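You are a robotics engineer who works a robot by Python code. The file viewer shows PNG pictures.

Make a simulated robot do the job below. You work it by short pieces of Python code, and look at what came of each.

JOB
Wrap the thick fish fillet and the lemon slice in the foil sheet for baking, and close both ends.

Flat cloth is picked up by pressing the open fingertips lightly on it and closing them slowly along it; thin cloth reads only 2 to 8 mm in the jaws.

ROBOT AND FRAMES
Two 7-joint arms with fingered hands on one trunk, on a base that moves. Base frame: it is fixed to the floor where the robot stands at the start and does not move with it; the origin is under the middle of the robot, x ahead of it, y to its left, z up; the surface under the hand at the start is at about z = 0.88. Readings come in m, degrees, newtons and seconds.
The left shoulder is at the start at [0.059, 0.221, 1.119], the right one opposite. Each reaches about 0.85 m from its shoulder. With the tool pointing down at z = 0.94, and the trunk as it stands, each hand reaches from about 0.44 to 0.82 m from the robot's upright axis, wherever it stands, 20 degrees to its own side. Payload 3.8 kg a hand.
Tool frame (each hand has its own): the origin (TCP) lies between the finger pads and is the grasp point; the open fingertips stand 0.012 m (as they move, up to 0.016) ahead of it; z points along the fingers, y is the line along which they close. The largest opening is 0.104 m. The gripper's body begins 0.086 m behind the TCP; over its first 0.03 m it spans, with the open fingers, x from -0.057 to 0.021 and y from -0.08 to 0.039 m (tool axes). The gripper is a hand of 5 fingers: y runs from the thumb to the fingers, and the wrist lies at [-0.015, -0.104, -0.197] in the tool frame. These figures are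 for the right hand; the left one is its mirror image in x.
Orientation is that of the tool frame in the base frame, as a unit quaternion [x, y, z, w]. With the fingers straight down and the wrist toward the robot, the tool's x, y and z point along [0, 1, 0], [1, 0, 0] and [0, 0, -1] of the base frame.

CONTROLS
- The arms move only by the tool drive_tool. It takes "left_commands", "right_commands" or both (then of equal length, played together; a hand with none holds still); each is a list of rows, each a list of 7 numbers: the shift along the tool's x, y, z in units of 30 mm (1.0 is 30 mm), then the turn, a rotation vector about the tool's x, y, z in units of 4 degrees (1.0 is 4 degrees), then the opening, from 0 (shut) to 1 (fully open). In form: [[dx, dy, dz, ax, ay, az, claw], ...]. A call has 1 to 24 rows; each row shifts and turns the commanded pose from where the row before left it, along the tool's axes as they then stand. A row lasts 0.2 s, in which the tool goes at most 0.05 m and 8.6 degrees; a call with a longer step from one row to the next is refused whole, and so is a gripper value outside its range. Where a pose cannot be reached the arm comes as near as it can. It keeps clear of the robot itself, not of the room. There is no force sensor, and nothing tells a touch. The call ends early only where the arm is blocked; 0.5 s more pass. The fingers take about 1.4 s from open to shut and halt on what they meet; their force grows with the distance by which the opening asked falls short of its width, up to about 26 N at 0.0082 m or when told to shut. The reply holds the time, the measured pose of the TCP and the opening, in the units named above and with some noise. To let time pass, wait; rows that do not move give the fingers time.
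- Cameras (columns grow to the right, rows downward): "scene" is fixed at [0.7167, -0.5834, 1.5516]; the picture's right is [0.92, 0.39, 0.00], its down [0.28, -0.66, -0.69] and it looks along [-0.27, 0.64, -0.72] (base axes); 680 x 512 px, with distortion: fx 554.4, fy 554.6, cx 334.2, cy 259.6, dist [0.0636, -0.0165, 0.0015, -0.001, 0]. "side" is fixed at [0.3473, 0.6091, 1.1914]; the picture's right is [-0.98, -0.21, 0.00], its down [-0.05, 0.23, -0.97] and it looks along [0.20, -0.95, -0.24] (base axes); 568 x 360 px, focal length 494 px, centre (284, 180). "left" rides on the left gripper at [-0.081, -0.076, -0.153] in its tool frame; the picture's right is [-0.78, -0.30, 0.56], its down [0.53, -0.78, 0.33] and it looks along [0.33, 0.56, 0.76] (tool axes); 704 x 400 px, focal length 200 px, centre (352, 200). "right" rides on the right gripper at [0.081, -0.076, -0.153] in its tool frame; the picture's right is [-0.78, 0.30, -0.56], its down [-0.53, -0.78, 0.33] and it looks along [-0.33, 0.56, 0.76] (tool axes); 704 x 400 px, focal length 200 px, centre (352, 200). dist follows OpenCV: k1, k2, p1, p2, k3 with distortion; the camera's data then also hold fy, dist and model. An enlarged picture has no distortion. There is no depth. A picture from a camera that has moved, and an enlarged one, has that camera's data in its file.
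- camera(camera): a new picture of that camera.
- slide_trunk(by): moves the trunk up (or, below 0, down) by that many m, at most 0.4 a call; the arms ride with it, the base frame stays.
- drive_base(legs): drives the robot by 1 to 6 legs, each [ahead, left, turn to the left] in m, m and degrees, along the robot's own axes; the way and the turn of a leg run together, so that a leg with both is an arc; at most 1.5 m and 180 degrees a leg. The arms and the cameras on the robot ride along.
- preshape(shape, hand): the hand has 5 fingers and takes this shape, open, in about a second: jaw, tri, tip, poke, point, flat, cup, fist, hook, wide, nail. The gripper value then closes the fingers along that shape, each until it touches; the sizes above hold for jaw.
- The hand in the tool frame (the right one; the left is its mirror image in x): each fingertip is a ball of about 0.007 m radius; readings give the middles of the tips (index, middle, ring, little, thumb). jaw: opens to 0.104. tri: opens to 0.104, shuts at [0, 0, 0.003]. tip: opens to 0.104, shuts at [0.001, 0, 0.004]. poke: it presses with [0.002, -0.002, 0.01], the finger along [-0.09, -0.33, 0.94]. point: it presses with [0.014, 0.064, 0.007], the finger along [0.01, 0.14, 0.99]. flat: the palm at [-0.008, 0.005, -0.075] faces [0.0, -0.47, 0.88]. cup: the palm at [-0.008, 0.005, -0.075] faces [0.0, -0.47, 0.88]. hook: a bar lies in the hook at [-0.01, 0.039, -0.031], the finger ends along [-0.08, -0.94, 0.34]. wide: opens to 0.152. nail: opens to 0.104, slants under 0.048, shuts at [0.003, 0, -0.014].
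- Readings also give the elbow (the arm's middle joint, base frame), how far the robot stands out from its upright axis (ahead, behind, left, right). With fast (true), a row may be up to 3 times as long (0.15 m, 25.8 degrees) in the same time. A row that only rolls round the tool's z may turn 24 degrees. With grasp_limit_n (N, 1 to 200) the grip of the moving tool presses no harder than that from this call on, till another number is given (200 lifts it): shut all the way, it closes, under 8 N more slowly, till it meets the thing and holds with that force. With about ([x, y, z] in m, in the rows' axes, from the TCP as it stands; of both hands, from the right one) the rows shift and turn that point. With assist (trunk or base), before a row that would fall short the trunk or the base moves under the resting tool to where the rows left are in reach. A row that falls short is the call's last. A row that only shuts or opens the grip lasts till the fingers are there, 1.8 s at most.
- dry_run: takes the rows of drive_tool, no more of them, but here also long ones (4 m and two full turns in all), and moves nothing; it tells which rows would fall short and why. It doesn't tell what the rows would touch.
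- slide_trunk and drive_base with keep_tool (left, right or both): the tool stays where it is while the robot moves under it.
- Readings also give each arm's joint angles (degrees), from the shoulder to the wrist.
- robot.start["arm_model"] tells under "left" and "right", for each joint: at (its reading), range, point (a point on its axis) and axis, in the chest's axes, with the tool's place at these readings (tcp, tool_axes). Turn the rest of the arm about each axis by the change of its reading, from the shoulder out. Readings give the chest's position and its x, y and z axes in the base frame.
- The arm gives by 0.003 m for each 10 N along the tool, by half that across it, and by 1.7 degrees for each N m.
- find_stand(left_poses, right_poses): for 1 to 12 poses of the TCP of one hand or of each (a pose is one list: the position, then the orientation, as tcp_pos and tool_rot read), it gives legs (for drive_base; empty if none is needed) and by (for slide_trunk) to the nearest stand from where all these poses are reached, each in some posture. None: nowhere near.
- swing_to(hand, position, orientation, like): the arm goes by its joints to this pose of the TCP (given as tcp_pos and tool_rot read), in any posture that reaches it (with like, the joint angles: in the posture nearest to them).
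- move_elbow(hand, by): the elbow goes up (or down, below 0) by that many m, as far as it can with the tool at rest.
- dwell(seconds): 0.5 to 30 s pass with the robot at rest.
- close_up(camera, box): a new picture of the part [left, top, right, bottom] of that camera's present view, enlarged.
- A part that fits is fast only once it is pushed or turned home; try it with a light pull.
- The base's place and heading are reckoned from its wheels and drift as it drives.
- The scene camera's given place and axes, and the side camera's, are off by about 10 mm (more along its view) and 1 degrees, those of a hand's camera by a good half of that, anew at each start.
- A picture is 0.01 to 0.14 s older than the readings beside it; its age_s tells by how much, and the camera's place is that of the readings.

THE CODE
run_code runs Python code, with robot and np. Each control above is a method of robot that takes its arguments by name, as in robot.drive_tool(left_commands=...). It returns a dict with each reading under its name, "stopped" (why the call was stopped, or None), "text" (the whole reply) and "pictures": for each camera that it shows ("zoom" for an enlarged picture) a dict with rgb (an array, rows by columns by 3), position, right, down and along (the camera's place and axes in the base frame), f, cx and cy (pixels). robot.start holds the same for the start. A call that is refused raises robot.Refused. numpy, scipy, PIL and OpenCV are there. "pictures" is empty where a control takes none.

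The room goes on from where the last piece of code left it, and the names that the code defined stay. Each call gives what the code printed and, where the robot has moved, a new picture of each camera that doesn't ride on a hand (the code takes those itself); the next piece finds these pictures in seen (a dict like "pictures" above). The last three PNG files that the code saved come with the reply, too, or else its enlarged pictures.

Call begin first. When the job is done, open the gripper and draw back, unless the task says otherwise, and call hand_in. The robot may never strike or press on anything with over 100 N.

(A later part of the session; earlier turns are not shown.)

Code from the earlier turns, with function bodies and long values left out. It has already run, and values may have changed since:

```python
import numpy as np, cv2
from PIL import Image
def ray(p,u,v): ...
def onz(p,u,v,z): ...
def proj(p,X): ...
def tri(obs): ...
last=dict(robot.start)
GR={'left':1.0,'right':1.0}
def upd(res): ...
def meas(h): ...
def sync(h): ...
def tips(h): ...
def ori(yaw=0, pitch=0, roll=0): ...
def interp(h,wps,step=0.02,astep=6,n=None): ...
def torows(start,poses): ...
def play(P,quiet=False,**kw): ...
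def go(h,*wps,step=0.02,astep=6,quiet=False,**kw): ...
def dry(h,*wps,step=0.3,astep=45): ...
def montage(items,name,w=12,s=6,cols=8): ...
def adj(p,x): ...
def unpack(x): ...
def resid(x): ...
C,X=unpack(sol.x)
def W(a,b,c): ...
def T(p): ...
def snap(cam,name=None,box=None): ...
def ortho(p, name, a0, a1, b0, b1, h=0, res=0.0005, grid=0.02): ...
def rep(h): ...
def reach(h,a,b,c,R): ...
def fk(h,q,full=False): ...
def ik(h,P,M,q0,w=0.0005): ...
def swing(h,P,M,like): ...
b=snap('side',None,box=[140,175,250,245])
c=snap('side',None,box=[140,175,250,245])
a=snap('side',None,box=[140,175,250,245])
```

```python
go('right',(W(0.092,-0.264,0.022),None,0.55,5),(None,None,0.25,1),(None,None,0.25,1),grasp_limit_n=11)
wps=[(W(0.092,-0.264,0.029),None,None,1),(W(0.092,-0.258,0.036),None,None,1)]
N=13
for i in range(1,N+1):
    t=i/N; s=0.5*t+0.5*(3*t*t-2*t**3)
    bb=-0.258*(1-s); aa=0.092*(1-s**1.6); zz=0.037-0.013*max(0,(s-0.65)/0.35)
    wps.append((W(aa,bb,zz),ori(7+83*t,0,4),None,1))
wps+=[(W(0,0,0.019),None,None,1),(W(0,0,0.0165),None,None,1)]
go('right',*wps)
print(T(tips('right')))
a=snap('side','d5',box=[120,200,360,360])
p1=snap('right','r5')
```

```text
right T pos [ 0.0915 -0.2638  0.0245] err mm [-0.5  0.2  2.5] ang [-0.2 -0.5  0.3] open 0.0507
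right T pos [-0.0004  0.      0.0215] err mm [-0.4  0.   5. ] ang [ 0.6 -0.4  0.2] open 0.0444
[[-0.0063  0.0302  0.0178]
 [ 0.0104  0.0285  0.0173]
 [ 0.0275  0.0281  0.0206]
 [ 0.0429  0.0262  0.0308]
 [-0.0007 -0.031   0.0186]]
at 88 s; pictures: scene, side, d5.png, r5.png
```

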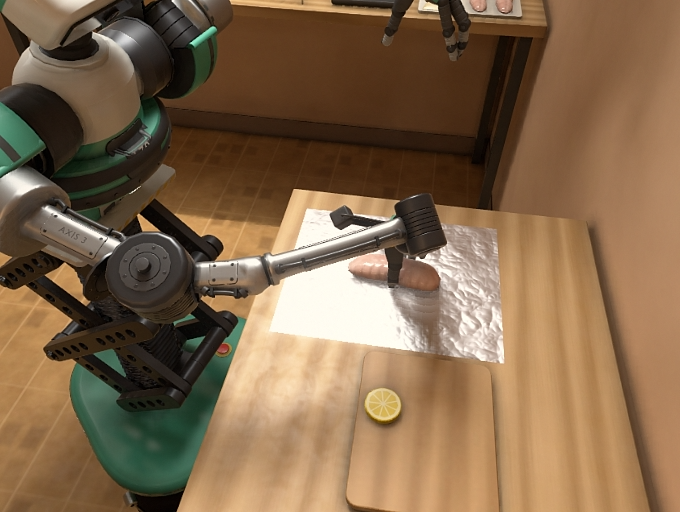

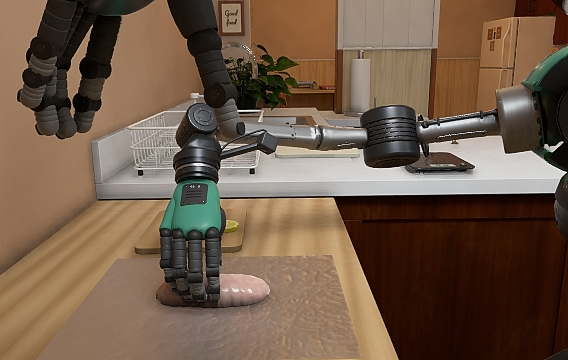

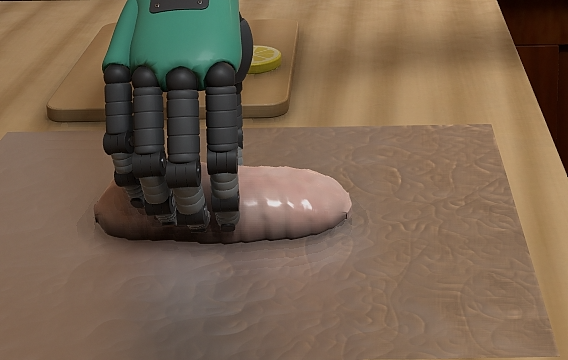

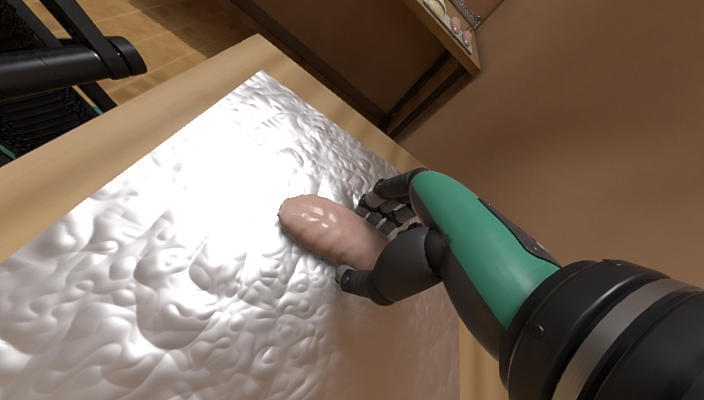

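```python
go('right',(W(0,0,0.021),None,0.5,1),(None,None,0.8,2),(None,None,None,1),(W(0,0,0.08),),step=0.015)
go('right',(W(0.0,-0.15,0.10),ori(45),0.6),(W(0.010,-0.251,0.08),ori(10)),step=0.03)
p3=snap('scene',None,box=[250,180,530,440])
p1=snap('right','r5',box=[230,130,450,340])
a=ortho(p3,None,-0.2,0.2,-0.17,0.17,h=0.010,res=0.0006);Image.fromarray(a).save('o.png')
ortho(p1,'o2',-0.05,0.08,-0.32,-0.18,h=0.022,res=0.0003,grid=0.01);
```

```text
right T pos [-0.0002 -0.0001  0.0783] err mm [-0.2 -0.1 -1.7] ang [ 0.2 -0.1  0.1] open 0.083
right T pos [ 0.0105 -0.2504  0.081 ] err mm [0.5 0.6 1. ] ang [ 0.3 -0.   0. ] open 0.0624
at 94 s; pictures: scene, side, r5.png, o.png, o2.png
```

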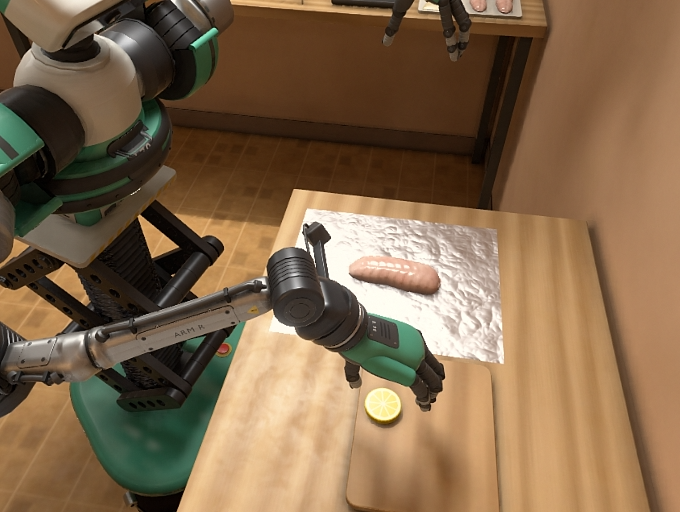

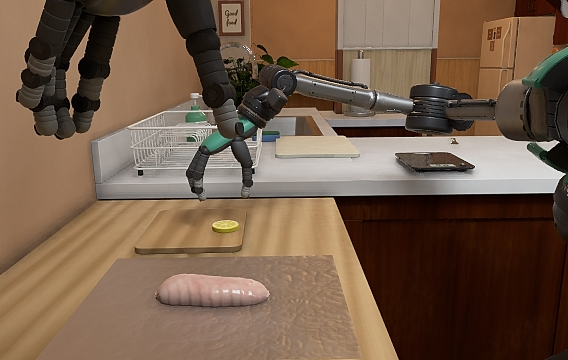

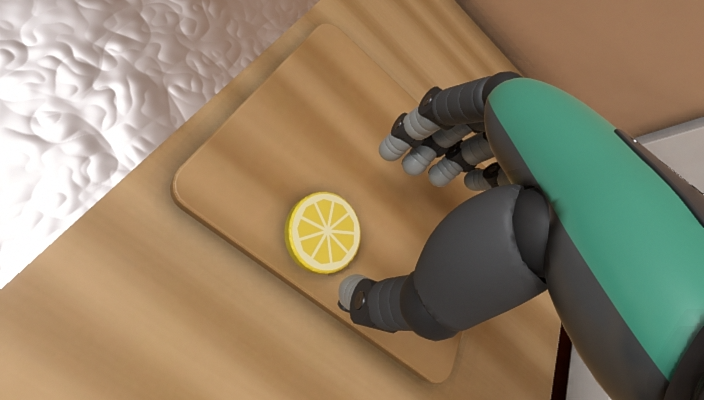

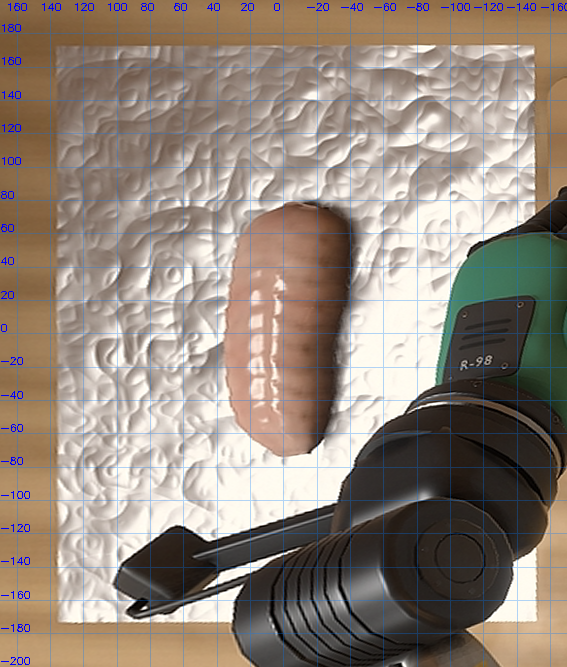

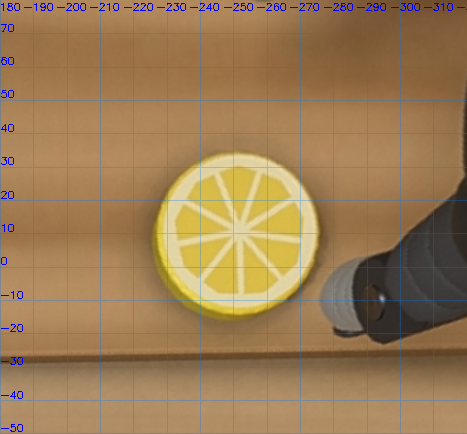

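```python
upd(robot.preshape(shape='tri',hand='right'));GR['right']=1.0
Rl=ori(55,0,0)
off=Rl.apply([0.0015,0,0])
go('right',(W(0.0105,-0.251,0.06)+off,Rl,0.62),(None,None,None,2))
print(last['right_fingertips'],last['right_joint angles'])
go('right',(W(0.0105,-0.251,0.03)+off,),(W(0.0105,-0.251,0.0235)+off,None,None,2),step=0.01)
print(T(tips('right')))
p1=snap('right','r5',box=[260,140,460,320])
a=snap('side','d5',box=[170,185,280,255])
```

```text
right T pos [ 0.0082 -0.2503  0.0616] err mm [-1.  -0.2  1.6] ang [0.  0.1 0.1] open 0.0653
[[0.0098, 0.0386, 0.0039], [-0.009, 0.0385, 0.0045], [-0.025, -0.0066, -0.0562], [-0.0369, -0.0084, -0.0623], [-0.0004, -0.04, 0.0027]] [87.4, 40.5, -62.8, 64.3, 100.2, -77.5, -48.5]
right T pos [ 0.0111 -0.2495  0.0252] err mm [1.8 0.7 1.7] ang [0.  0.  0.1] open 0.0654
[[ 0.0251 -0.2122  0.0213]
 [ 0.0405 -0.223   0.0207]
 [ 0.0278 -0.2692  0.0814]
 [ 0.0366 -0.2775  0.0875]
 [-0.0115 -0.2825  0.0225]]
at 99 s; pictures: scene, side, r5.png, d5.png
```

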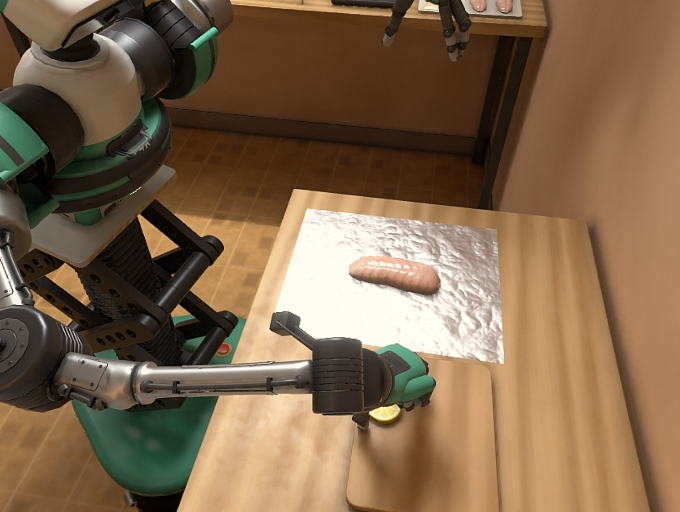

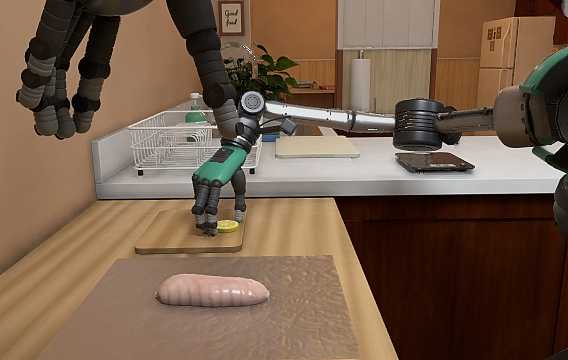

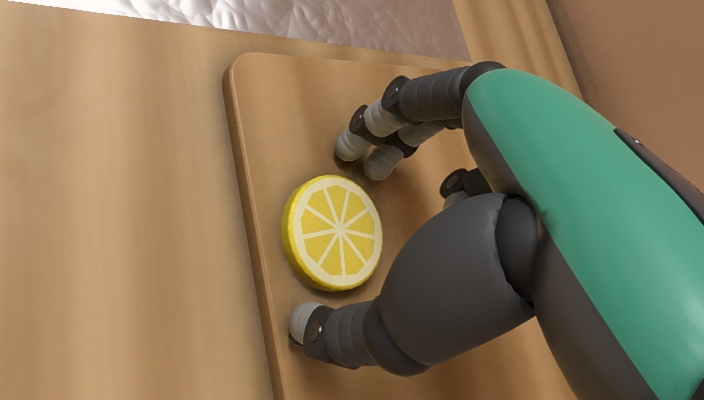

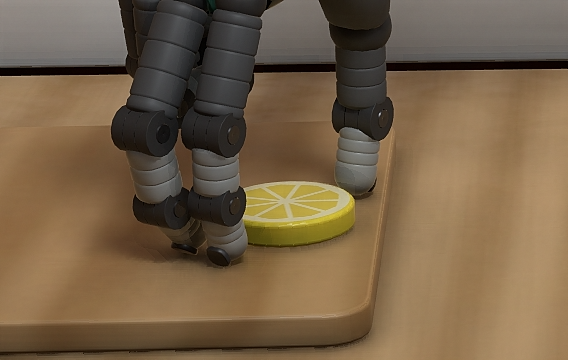

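```python
Rl=ori(55,1.3,0)
go('right',(W(0.0105,-0.251,0.0225),Rl,None,2))
go('right',(None,None,0.45,4),(None,None,0.3,1),(None,None,0.3,2),grasp_limit_n=6)
print(T(tips('right')))
go('right',(W(0.0105,-0.251,0.036),),step=0.004)
p1=snap('right','r5',box=[260,140,460,320])
a=snap('side','d5',box=[170,185,280,255])
```

```text
right T pos [ 0.0106 -0.2498  0.0246] err mm [0.1 1.2 2.1] ang [-0.4  0.1 -0. ] open 0.0656
right T pos [ 0.011  -0.2507  0.0249] err mm [0.5 0.3 2.4] ang [-0.4  0.1 -0. ] open 0.0435
[[ 0.0209 -0.2219  0.0217]
 [ 0.0344 -0.2323  0.0213]
 [ 0.0269 -0.2713  0.089 ]
 [ 0.0361 -0.2783  0.0938]
 [-0.0069 -0.2757  0.0215]]
right T pos [ 0.0111 -0.2497  0.0351] err mm [ 0.6  1.3 -0.9] ang [-0.1  0.1 -0. ] open 0.0435
at 103 s; pictures: scene, side, r5.png, d5.png
```

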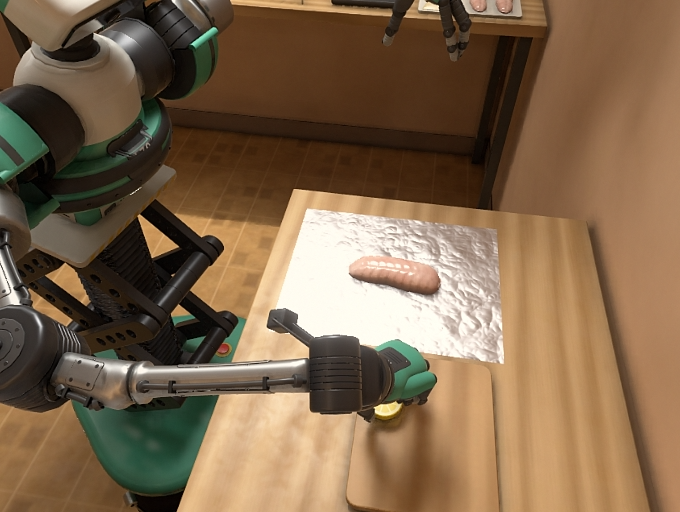

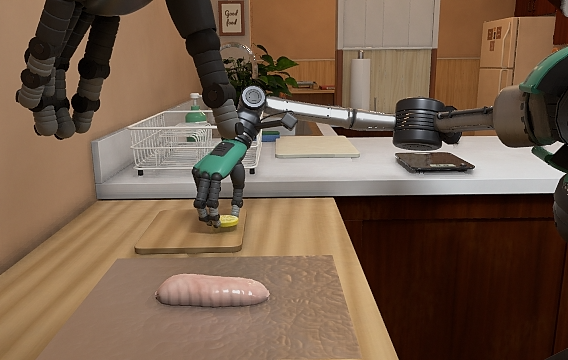

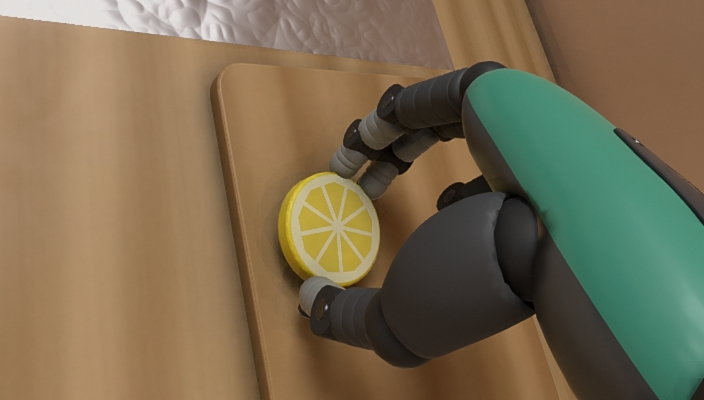

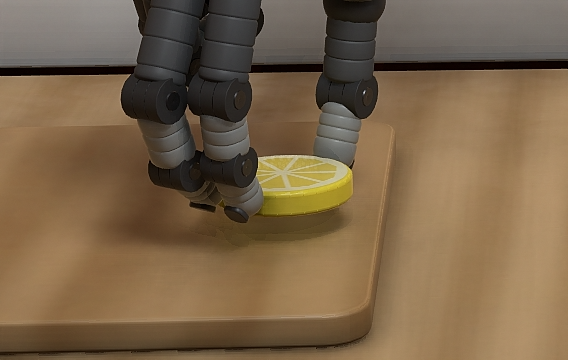

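```python
go('right',(W(0.0105,-0.22,0.04),None,None,2),(W(0.011,-0.09,0.046),ori(70,1.3,0)),(W(0.012,-0.004,0.047),ori(80,1.3,0)),step=0.022)
p1=snap('right','r5',box=[240,130,460,330])
a=snap('side','d5',box=[140,230,290,325])
s_=snap('scene','s5',box=[330,215,470,320])
```

```text
right T pos [ 0.0116 -0.0044  0.0475] err mm [-0.4 -0.4  0.5] ang [-0.1 -0.3  0.1] open 0.0434
at 106 s; pictures: scene, side, r5.png, d5.png, s5.png
```

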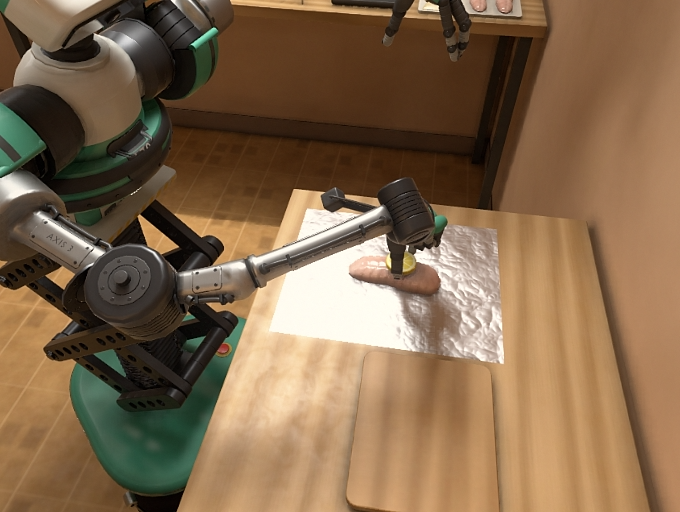

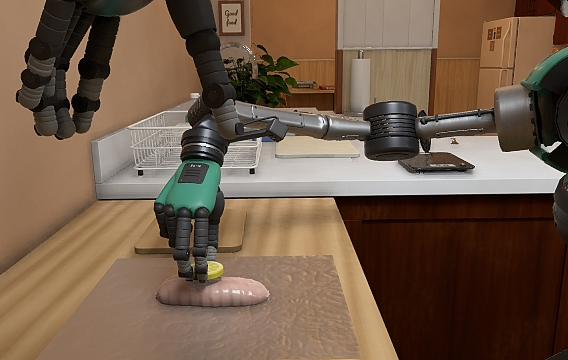

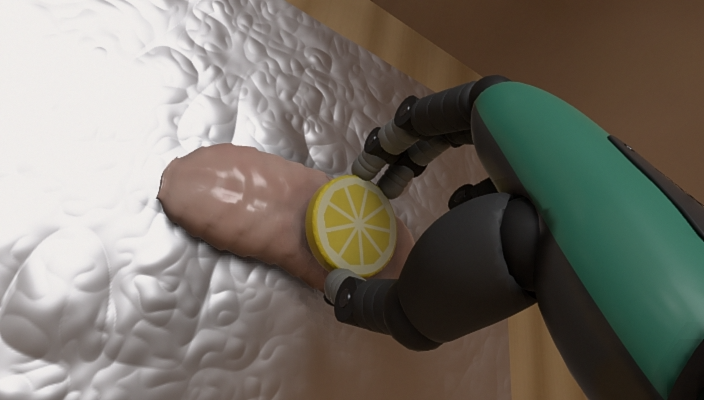

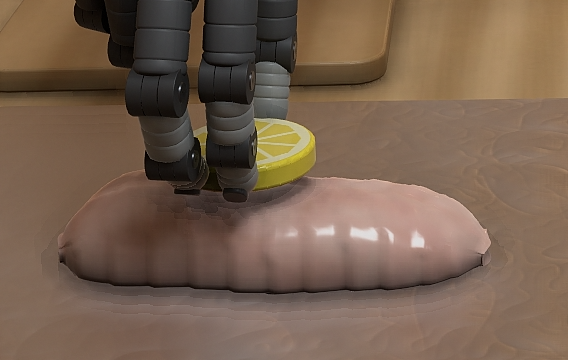

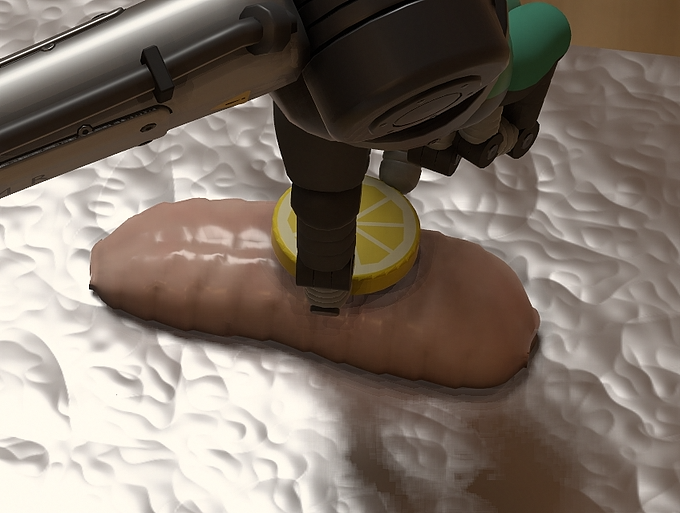

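```python
go('right',(W(0.012,-0.003,0.040),None,None,3),(None,None,None,1))
a=snap('side',None,box=[140,230,290,325])
go('right',(None,None,0.42,1),(None,None,0.66,5),(None,None,None,1))
go('right',(W(0.012,-0.003,0.08),),(W(0.0,-0.12,0.11),ori(85)),step=0.015)
b=snap('side',None,box=[140,230,290,325])
Image.fromarray(np.hstack([a['rgb'],b['rgb']])).save('d5.png')
p1=snap('right','r5',box=[200,60,460,300])
```

```text
right T pos [ 0.0124 -0.0035  0.0421] err mm [ 0.4 -0.5  2.1] ang [-0.1 -0.2 -0. ] open 0.0435
right T pos [ 0.0109 -0.0036  0.0399] err mm [-1.1 -0.6 -0.1] ang [-0.1 -0.2 -0. ] open 0.0693
right T pos [ 0.0014 -0.1195  0.1115] err mm [1.4 0.5 1.5] ang [ 0.1 -0.   0. ] open 0.0693
at 112 s; pictures: scene, side, d5.png, r5.png
```

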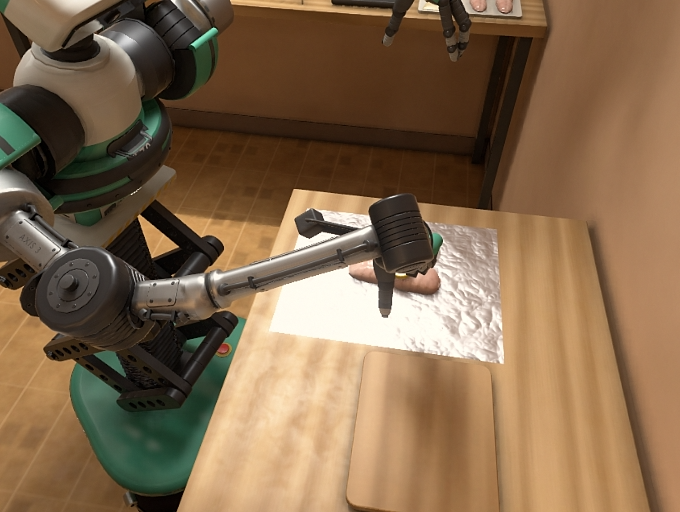

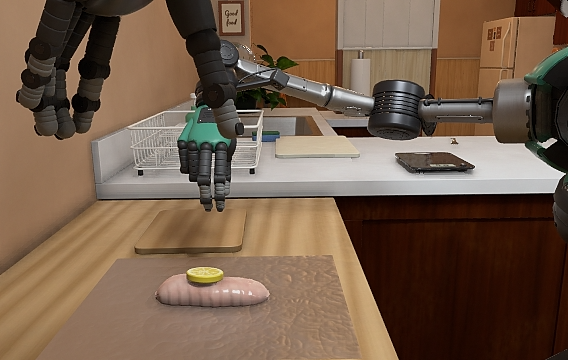

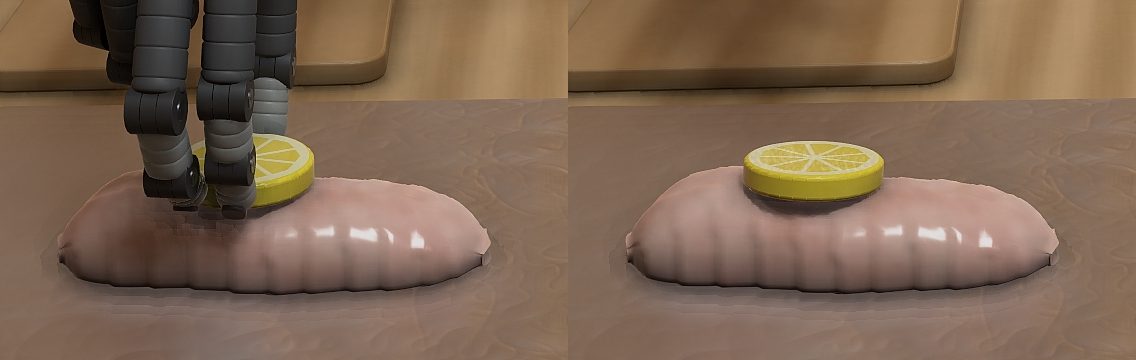

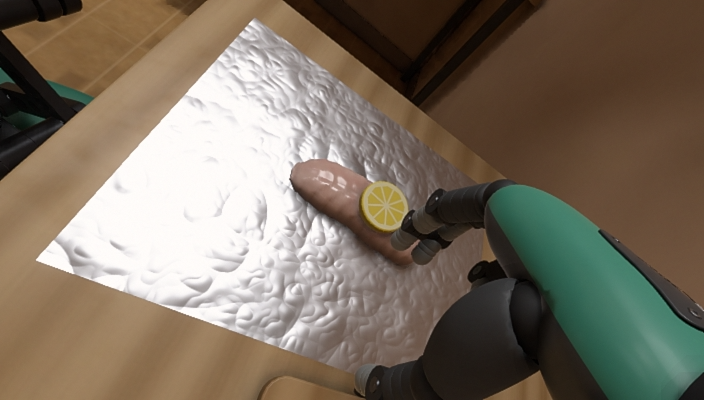

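```python
go('right',(W(-0.02,-0.22,0.13),ori(60)),step=0.03)
RL=ori(-90,1.2,-3)
go('left',(W(-0.008,0.17,0.14),ori(-80,0,0),0.32),(W(-0.008,0.116,0.04),RL),step=0.03)
print(last['left_joint angles'],last['left_elbow'],last['left_fingertips'])
for zc in (0.02,0.015,0.012):
    go('left',(W(-0.008,0.116,zc),),(None,None,None,1),quiet=True,step=0.01)
    print(zc,np.round(T(meas('left')[0])*1000,1),np.round(T(tips('left'))[:,2]*1000,1))
print(T(tips('left')))
p=snap('left','l5',box=[240,130,460,330])
s_=snap('scene','s5',box=[320,170,500,305])
```

```text
right T pos [-0.0192 -0.2212  0.1296] err mm [ 0.8 -1.2 -0.4] ang [-0.  -0.1  0.2] open 0.0693
left T pos [-0.0074  0.1149  0.0378] err mm [ 0.6 -1.1 -2.2] ang [0.1 0.1 0.1] open 0.0325
[111.8, 51.9, -106.0, 91.3, 127.2, -57.1, -48.8] [0.2614, 0.4344, 1.1479] [[-0.0057, 0.0239, 0.0048], [0.0116, 0.0238, 0.0041], [0.0274, 0.025, -0.0001], [0.0433, 0.0258, -0.0122], [-0.0003, -0.0248, 0.003]]
0.02 [ -7.6 116.7  18.6] [14.6 14.3 17.7 28.9 15.1]
0.015 [ -7.9 114.5  13.8] [ 9.8  9.5 12.9 24.1 10.3]
0.012 [ -7.5 115.6  13.1] [ 9.   8.9 12.3 23.6  9.7]
[[-0.0134  0.0916  0.009 ]
 [ 0.0039  0.0917  0.0089]
 [ 0.0199  0.0905  0.0123]
 [ 0.0364  0.09    0.0236]
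 [-0.0079  0.1403  0.0097]]
at 119 s; pictures: scene, side, l5.png, s5.png
```

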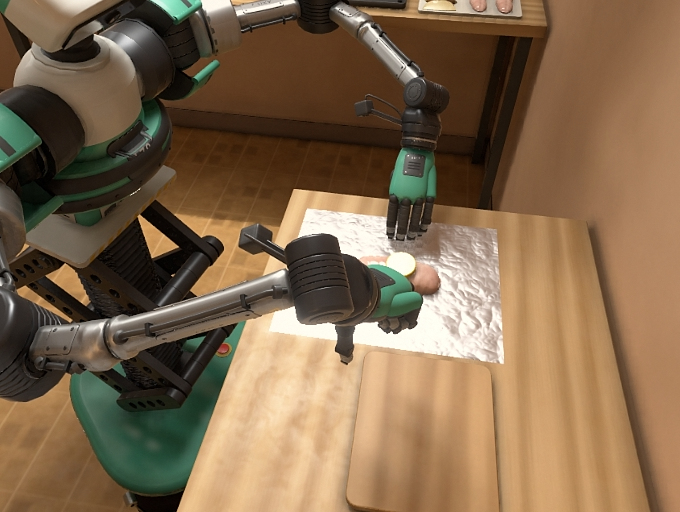

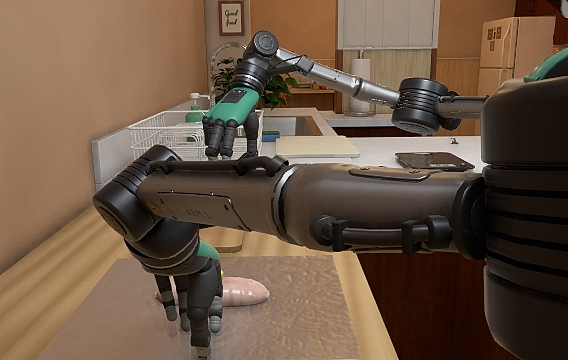

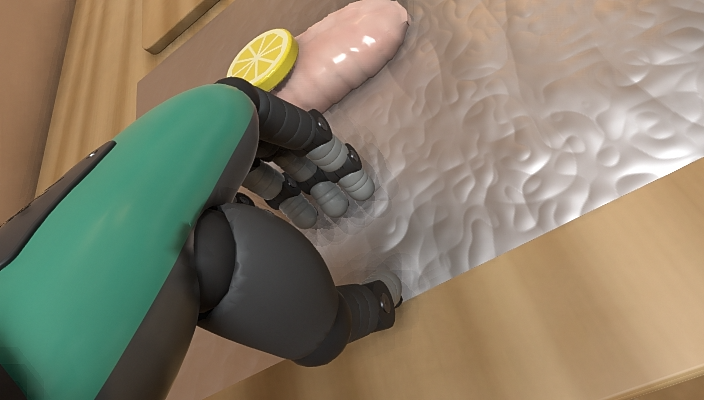

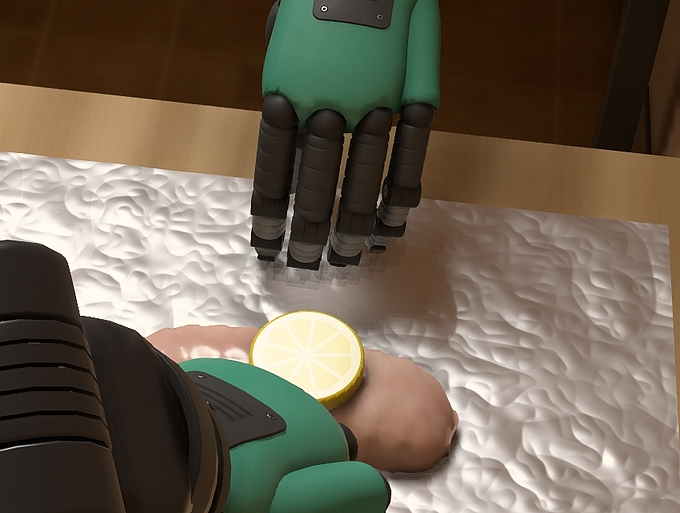

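```python
go('left',(W(-0.008,0.116,0.011),ori(-90,1.8,-3),None,2),quiet=True)
go('left',(W(-0.008,0.108,0.011),None,0.16,8),grasp_limit_n=10)
print(T(tips('left')))
p=snap('left','l5',box=[240,130,460,330])
q=snap('right','r5',box=[200,20,500,260])
```

```text
left T pos [-0.0091  0.1083  0.0127] err mm [-1.1  0.3  1.7] ang [-0.3  0.1  0. ] open 0.0159
[[-0.0151  0.0967  0.0104]
 [ 0.0017  0.0941  0.0087]
 [ 0.017   0.0978  0.0115]
 [ 0.0339  0.0964  0.0225]
 [-0.0104  0.1182  0.0109]]
at 123 s; pictures: scene, side, l5.png, r5.png
```

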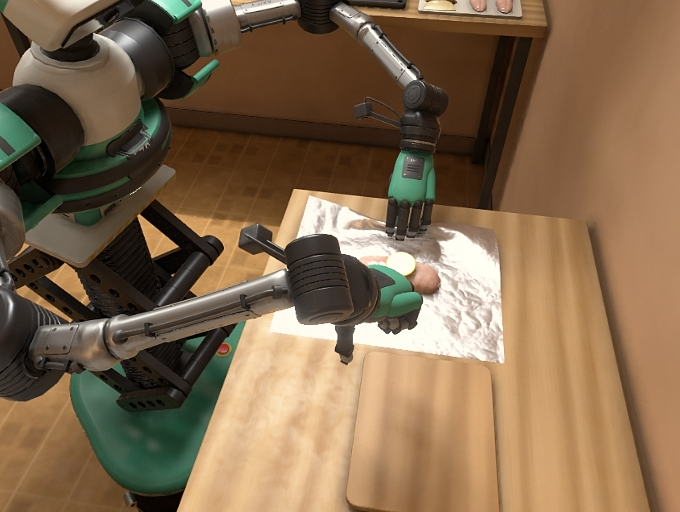

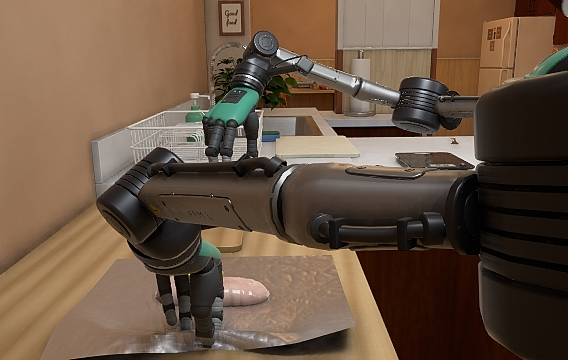

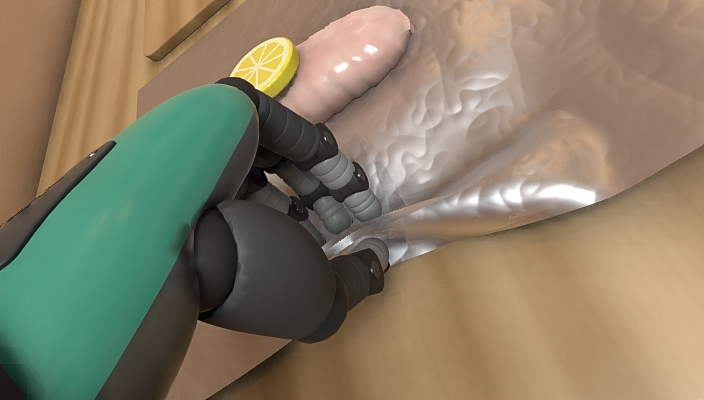

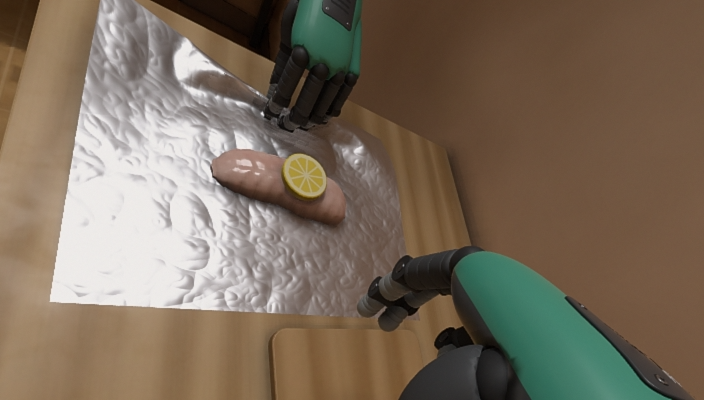

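```python
go('left',(W(-0.008,0.104,0.012),None,0.0,5),(None,None,0,2),grasp_limit_n=10)
print(T(tips('left')))
def arc(th,r=0.074,b0=0.028,z0=0.002): return b0+r*np.cos(np.radians(th)), z0+r*np.sin(np.radians(th))+0.011
go('left',*[(W(-0.008,*arc(th)),None,None,1) for th in (4,8,14,20,26,32,38)])
p=snap('left','l5',box=[200,100,520,360])
q=snap('right','r5',box=[60,0,460,300])
```

```text
left T pos [-0.0073  0.1046  0.0122] err mm [0.7 0.6 0.2] ang [-0.1  0.2 -0.1] open 0.0038
[[-0.0137  0.0962  0.009 ]
 [ 0.0039  0.0971  0.0092]
 [ 0.0198  0.1004  0.0095]
 [ 0.0364  0.0993  0.0224]
 [-0.0073  0.109   0.0111]]
left T pos [-0.0094  0.0871  0.0583] err mm [-1.4  0.8 -0.3] ang [-0.1  0.2  0. ] open 0.0034
at 127 s; pictures: scene, side, l5.png, r5.png
```

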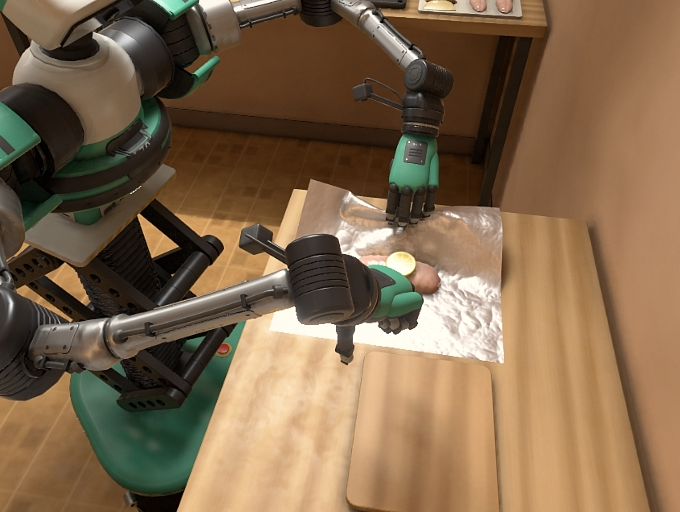

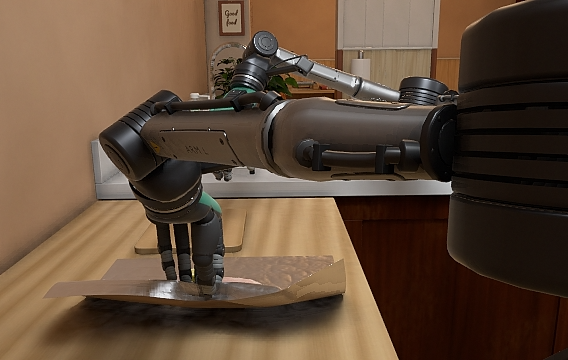

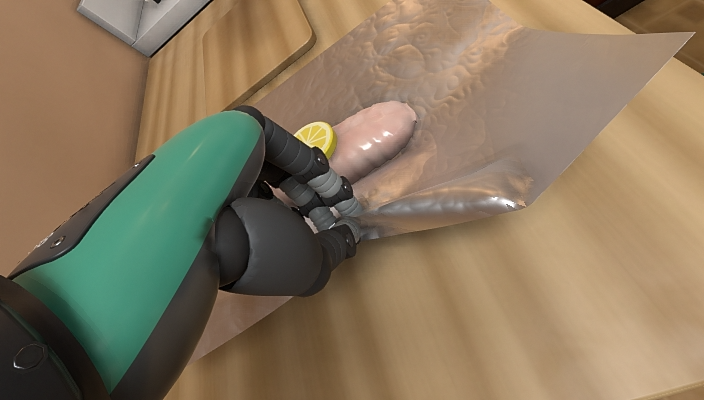

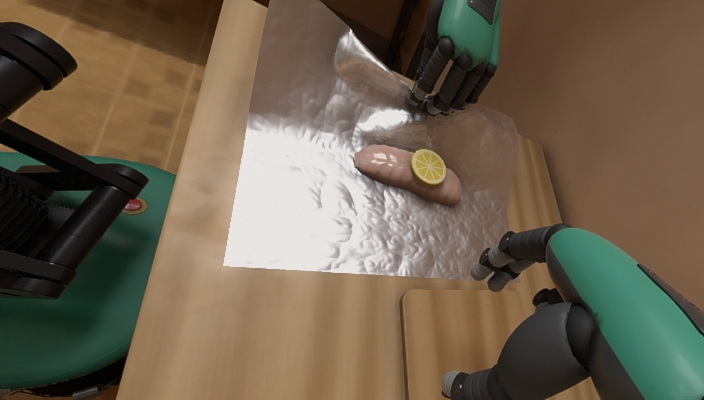

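```python
go('right',(W(-0.08,-0.26,0.13),ori(50)),step=0.03)
def RLp(p): return ori(-90,p,-3)
wps=[(W(-0.008,*arc(th,0.072)),RLp(1.8-(th-38)*0.5),None,1) for th in (44,50,56,62,68,74,80,86,92)]
dry('left',*wps,(W(-0.008,-0.02,0.06),RLp(-35)))
go('left',*wps)
p=snap('left','l5',box=[200,60,600,360])
q=snap('right','r5',box=[100,0,460,280])
```

```text
right T pos [-0.0798 -0.2601  0.1297] err mm [ 0.2 -0.1 -0.3] ang [0.2 0.1 0.2] open 0.0693
every row is in reach
left fingertips at the last pose, as now bent (base frame): [[0.56, 0.007, 0.931], [0.577, 0.011, 0.933], [0.592, 0.018, 0.935], [0.61, 0.013, 0.944], [0.564, 0.015, 0.94]]
left T pos [-0.0082  0.0261  0.0839] err mm [-0.2  0.6 -1.1] ang [ 0.  -0.1  0.1] open 0.0034
at 130 s; pictures: scene, side, l5.png, r5.png
```

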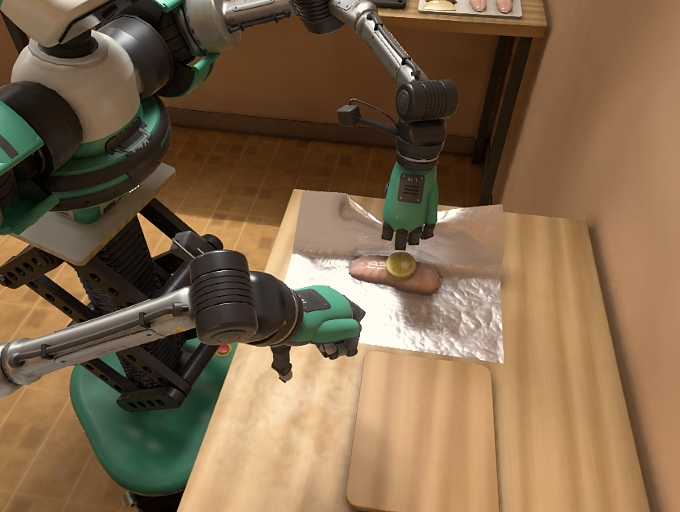

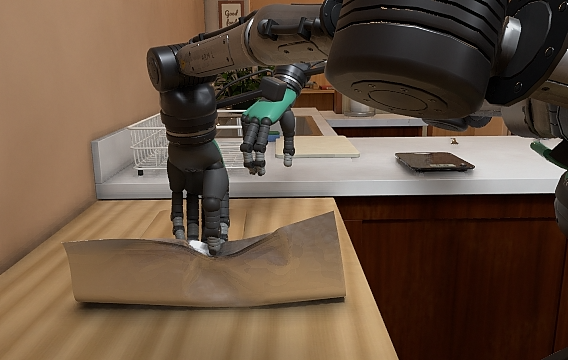

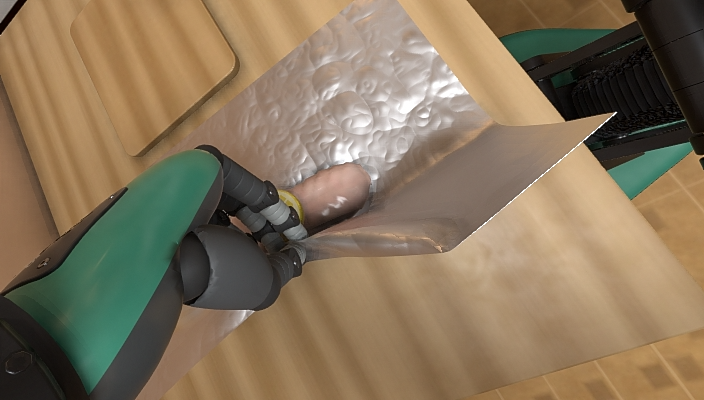

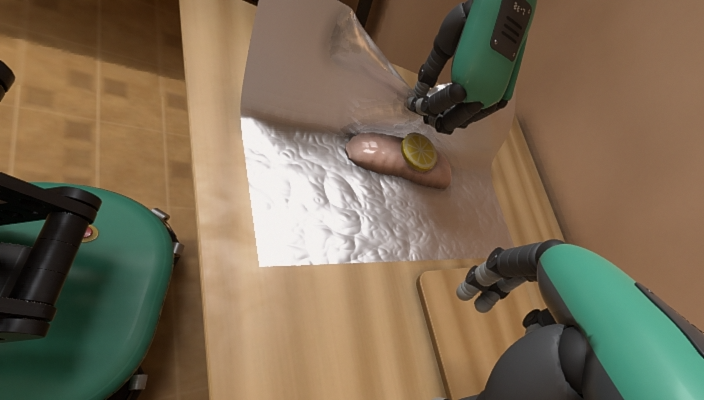

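```python
def SC(): return adj(seen['scene'],C['S'])
def SI(): return adj(seen['side'],C['D'])
def tt(*obs):
    X_,e=tri(obs);return T(X_),e
print('crease near',tt((p,497,125),(q,243,117),(SI(),346,298)))
print('crease far',T(onz(SI(),75,302,.883)),T(onz(SC(),500,279,.883)))
print('NL',tt((p,615,114),(SI(),334,211),(SC(),301,190)))
print('FL',tt((SI(),64,242),(SC(),504,205)))
print('lemon',tt((q,420,151),(SC(),401,263)))
print('NR',T(onz(q,260,267,.881)),'FR',T(onz(SC(),503,363,.881)))
go('left',(W(-0.008,0.016,0.081),RLp(-31),None,2),(W(-0.008,0.006,0.074),RLp(-37),None,2))
q=snap('right','r5',box=[160,0,460,240])
s_=snap('scene','s5',box=[280,170,520,350])
```

```text
crease near (array([-0.1741,  0.0192,  0.0076]), [0.001, 0.0025, 0.0018])
crease far [0.18   0.0122 0.004 ] [0.1755 0.0204 0.004 ]
NL (array([-0.1569,  0.0364,  0.1323]), [0.0007, 0.0004, 0.001])
FL (array([0.1581, 0.076 , 0.1126]), [0.0028, 0.0028])
lemon (array([ 0.0119, -0.004 ,  0.0375]), [0.0004, 0.0004])
NR [-0.1737 -0.1434  0.002 ] FR [ 0.1737 -0.1439  0.002 ]
left T pos [-0.0082  0.0041  0.0733] err mm [-0.2 -1.9 -0.7] ang [ 0.3  0.  -0.3] open 0.0034
at 132 s; pictures: scene, side, r5.png, s5.png
```

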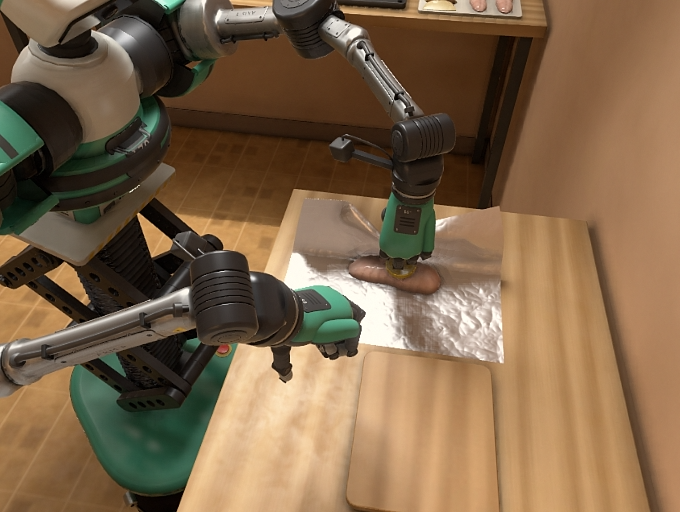

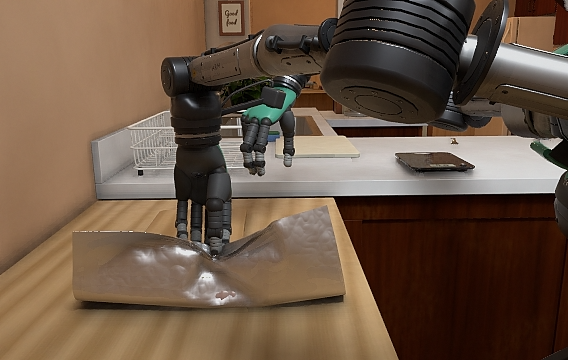

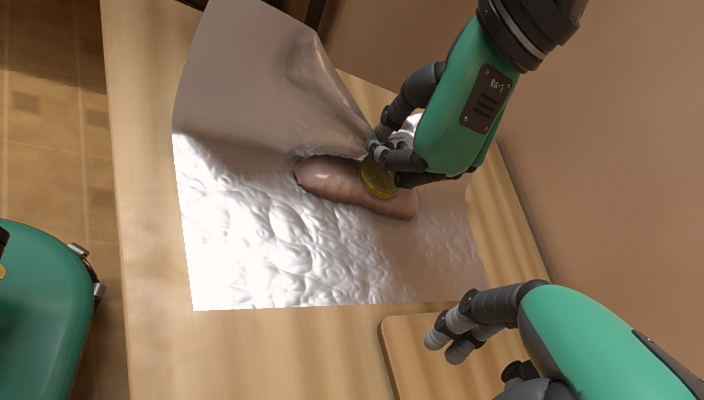

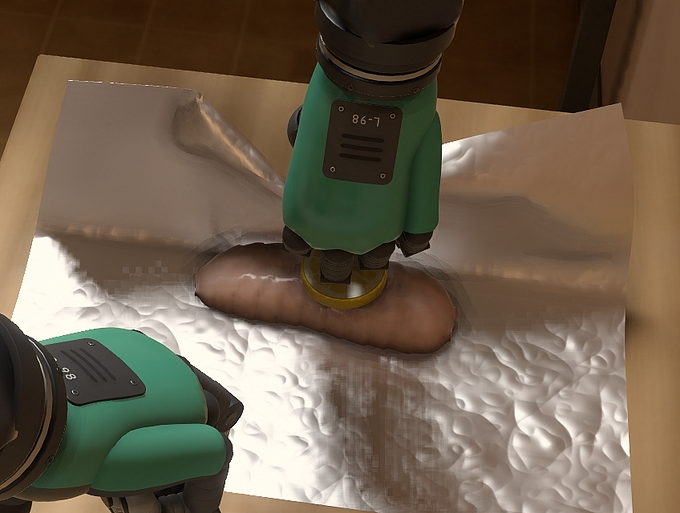

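```python
d=snap('side','d5',box=[170,235,280,315])
d=snap('side','d6',box=[50,170,370,340])
p=snap('left','l5',box=[200,60,600,360])
```

```text
at 132 s; pictures: d5.png, d6.png, l5.png
```

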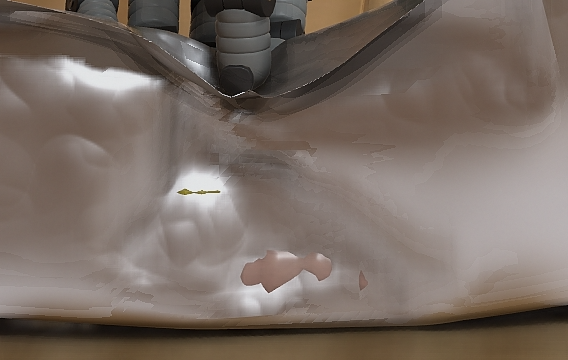

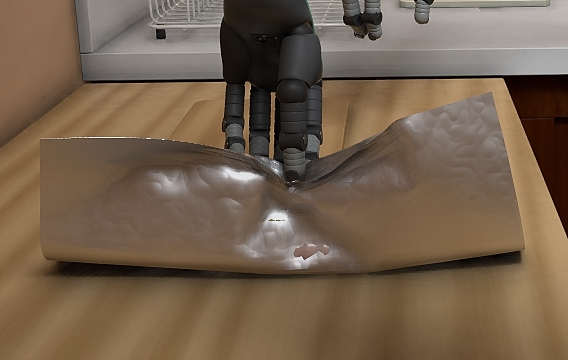

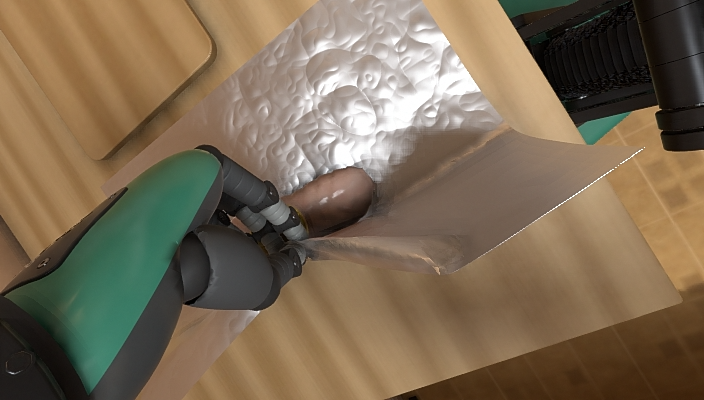

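```python
def overlay(p,pts,name,col=(255,0,0),r=1):
    im=p['rgb'].copy()
    for u,v in proj(p,np.array([W(*x) for x in pts])): cv2.circle(im,(int(round(u)),int(round(v))),r,col,-1)
    if name: Image.fromarray(im).save(name+'.png')
    return im
def circ(a,b,z,r=0.024): return [(a+r*np.cos(t),b+r*np.sin(t),z) for t in np.linspace(0,2*np.pi,36)]
s_=snap('scene',None,box=[345,225,455,310]);overlay(s_,circ(0.0119,-0.004,0.0375),'s5')
q=snap('right',None,box=[270,60,380,140]);overlay(q,circ(0.0119,-0.004,0.0375),'r5');
```

```text
at 132 s; pictures: s5.png, r5.png
```

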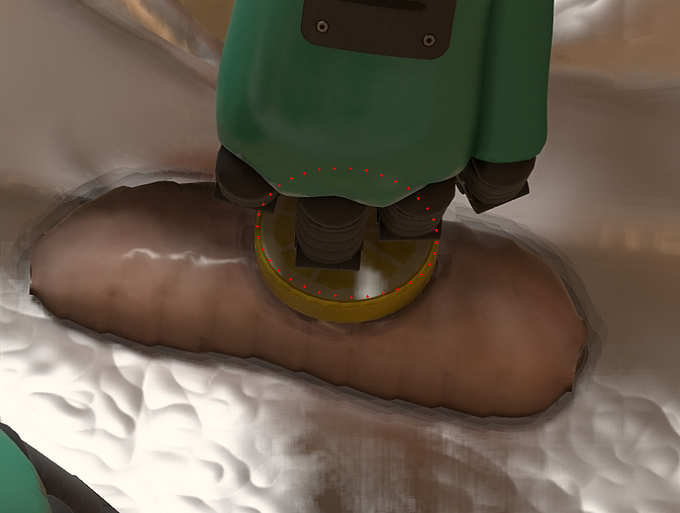

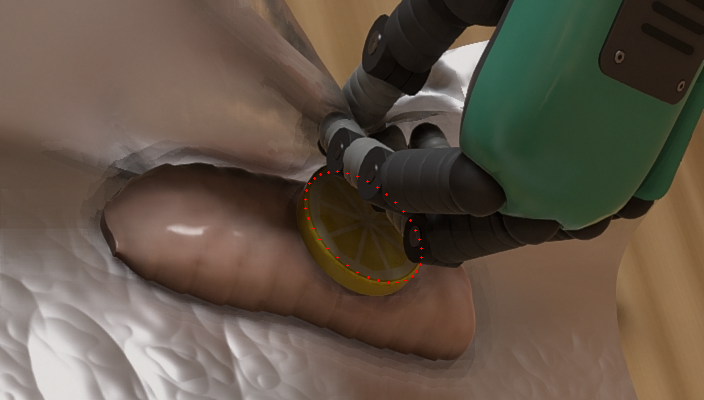

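```python
go('left',(W(-0.008,-0.002,0.066),RLp(-39),None,2),(W(-0.008,-0.008,0.059),RLp(-40),None,2))
s_=snap('scene',None,box=[280,170,520,350]);overlay(s_,circ(0.0119,-0.004,0.0375),'s5')
q=snap('right',None,box=[200,0,440,170]);overlay(q,circ(0.0119,-0.004,0.0375),'r5');
d=snap('side','d6',box=[50,170,370,340])
```

```text
left T pos [-0.0078 -0.0098  0.0576] err mm [ 0.2 -1.8 -1.4] ang [ 0.   0.2 -0.2] open 0.0034
at 134 s; pictures: scene, side, s5.png, r5.png, d6.png
```

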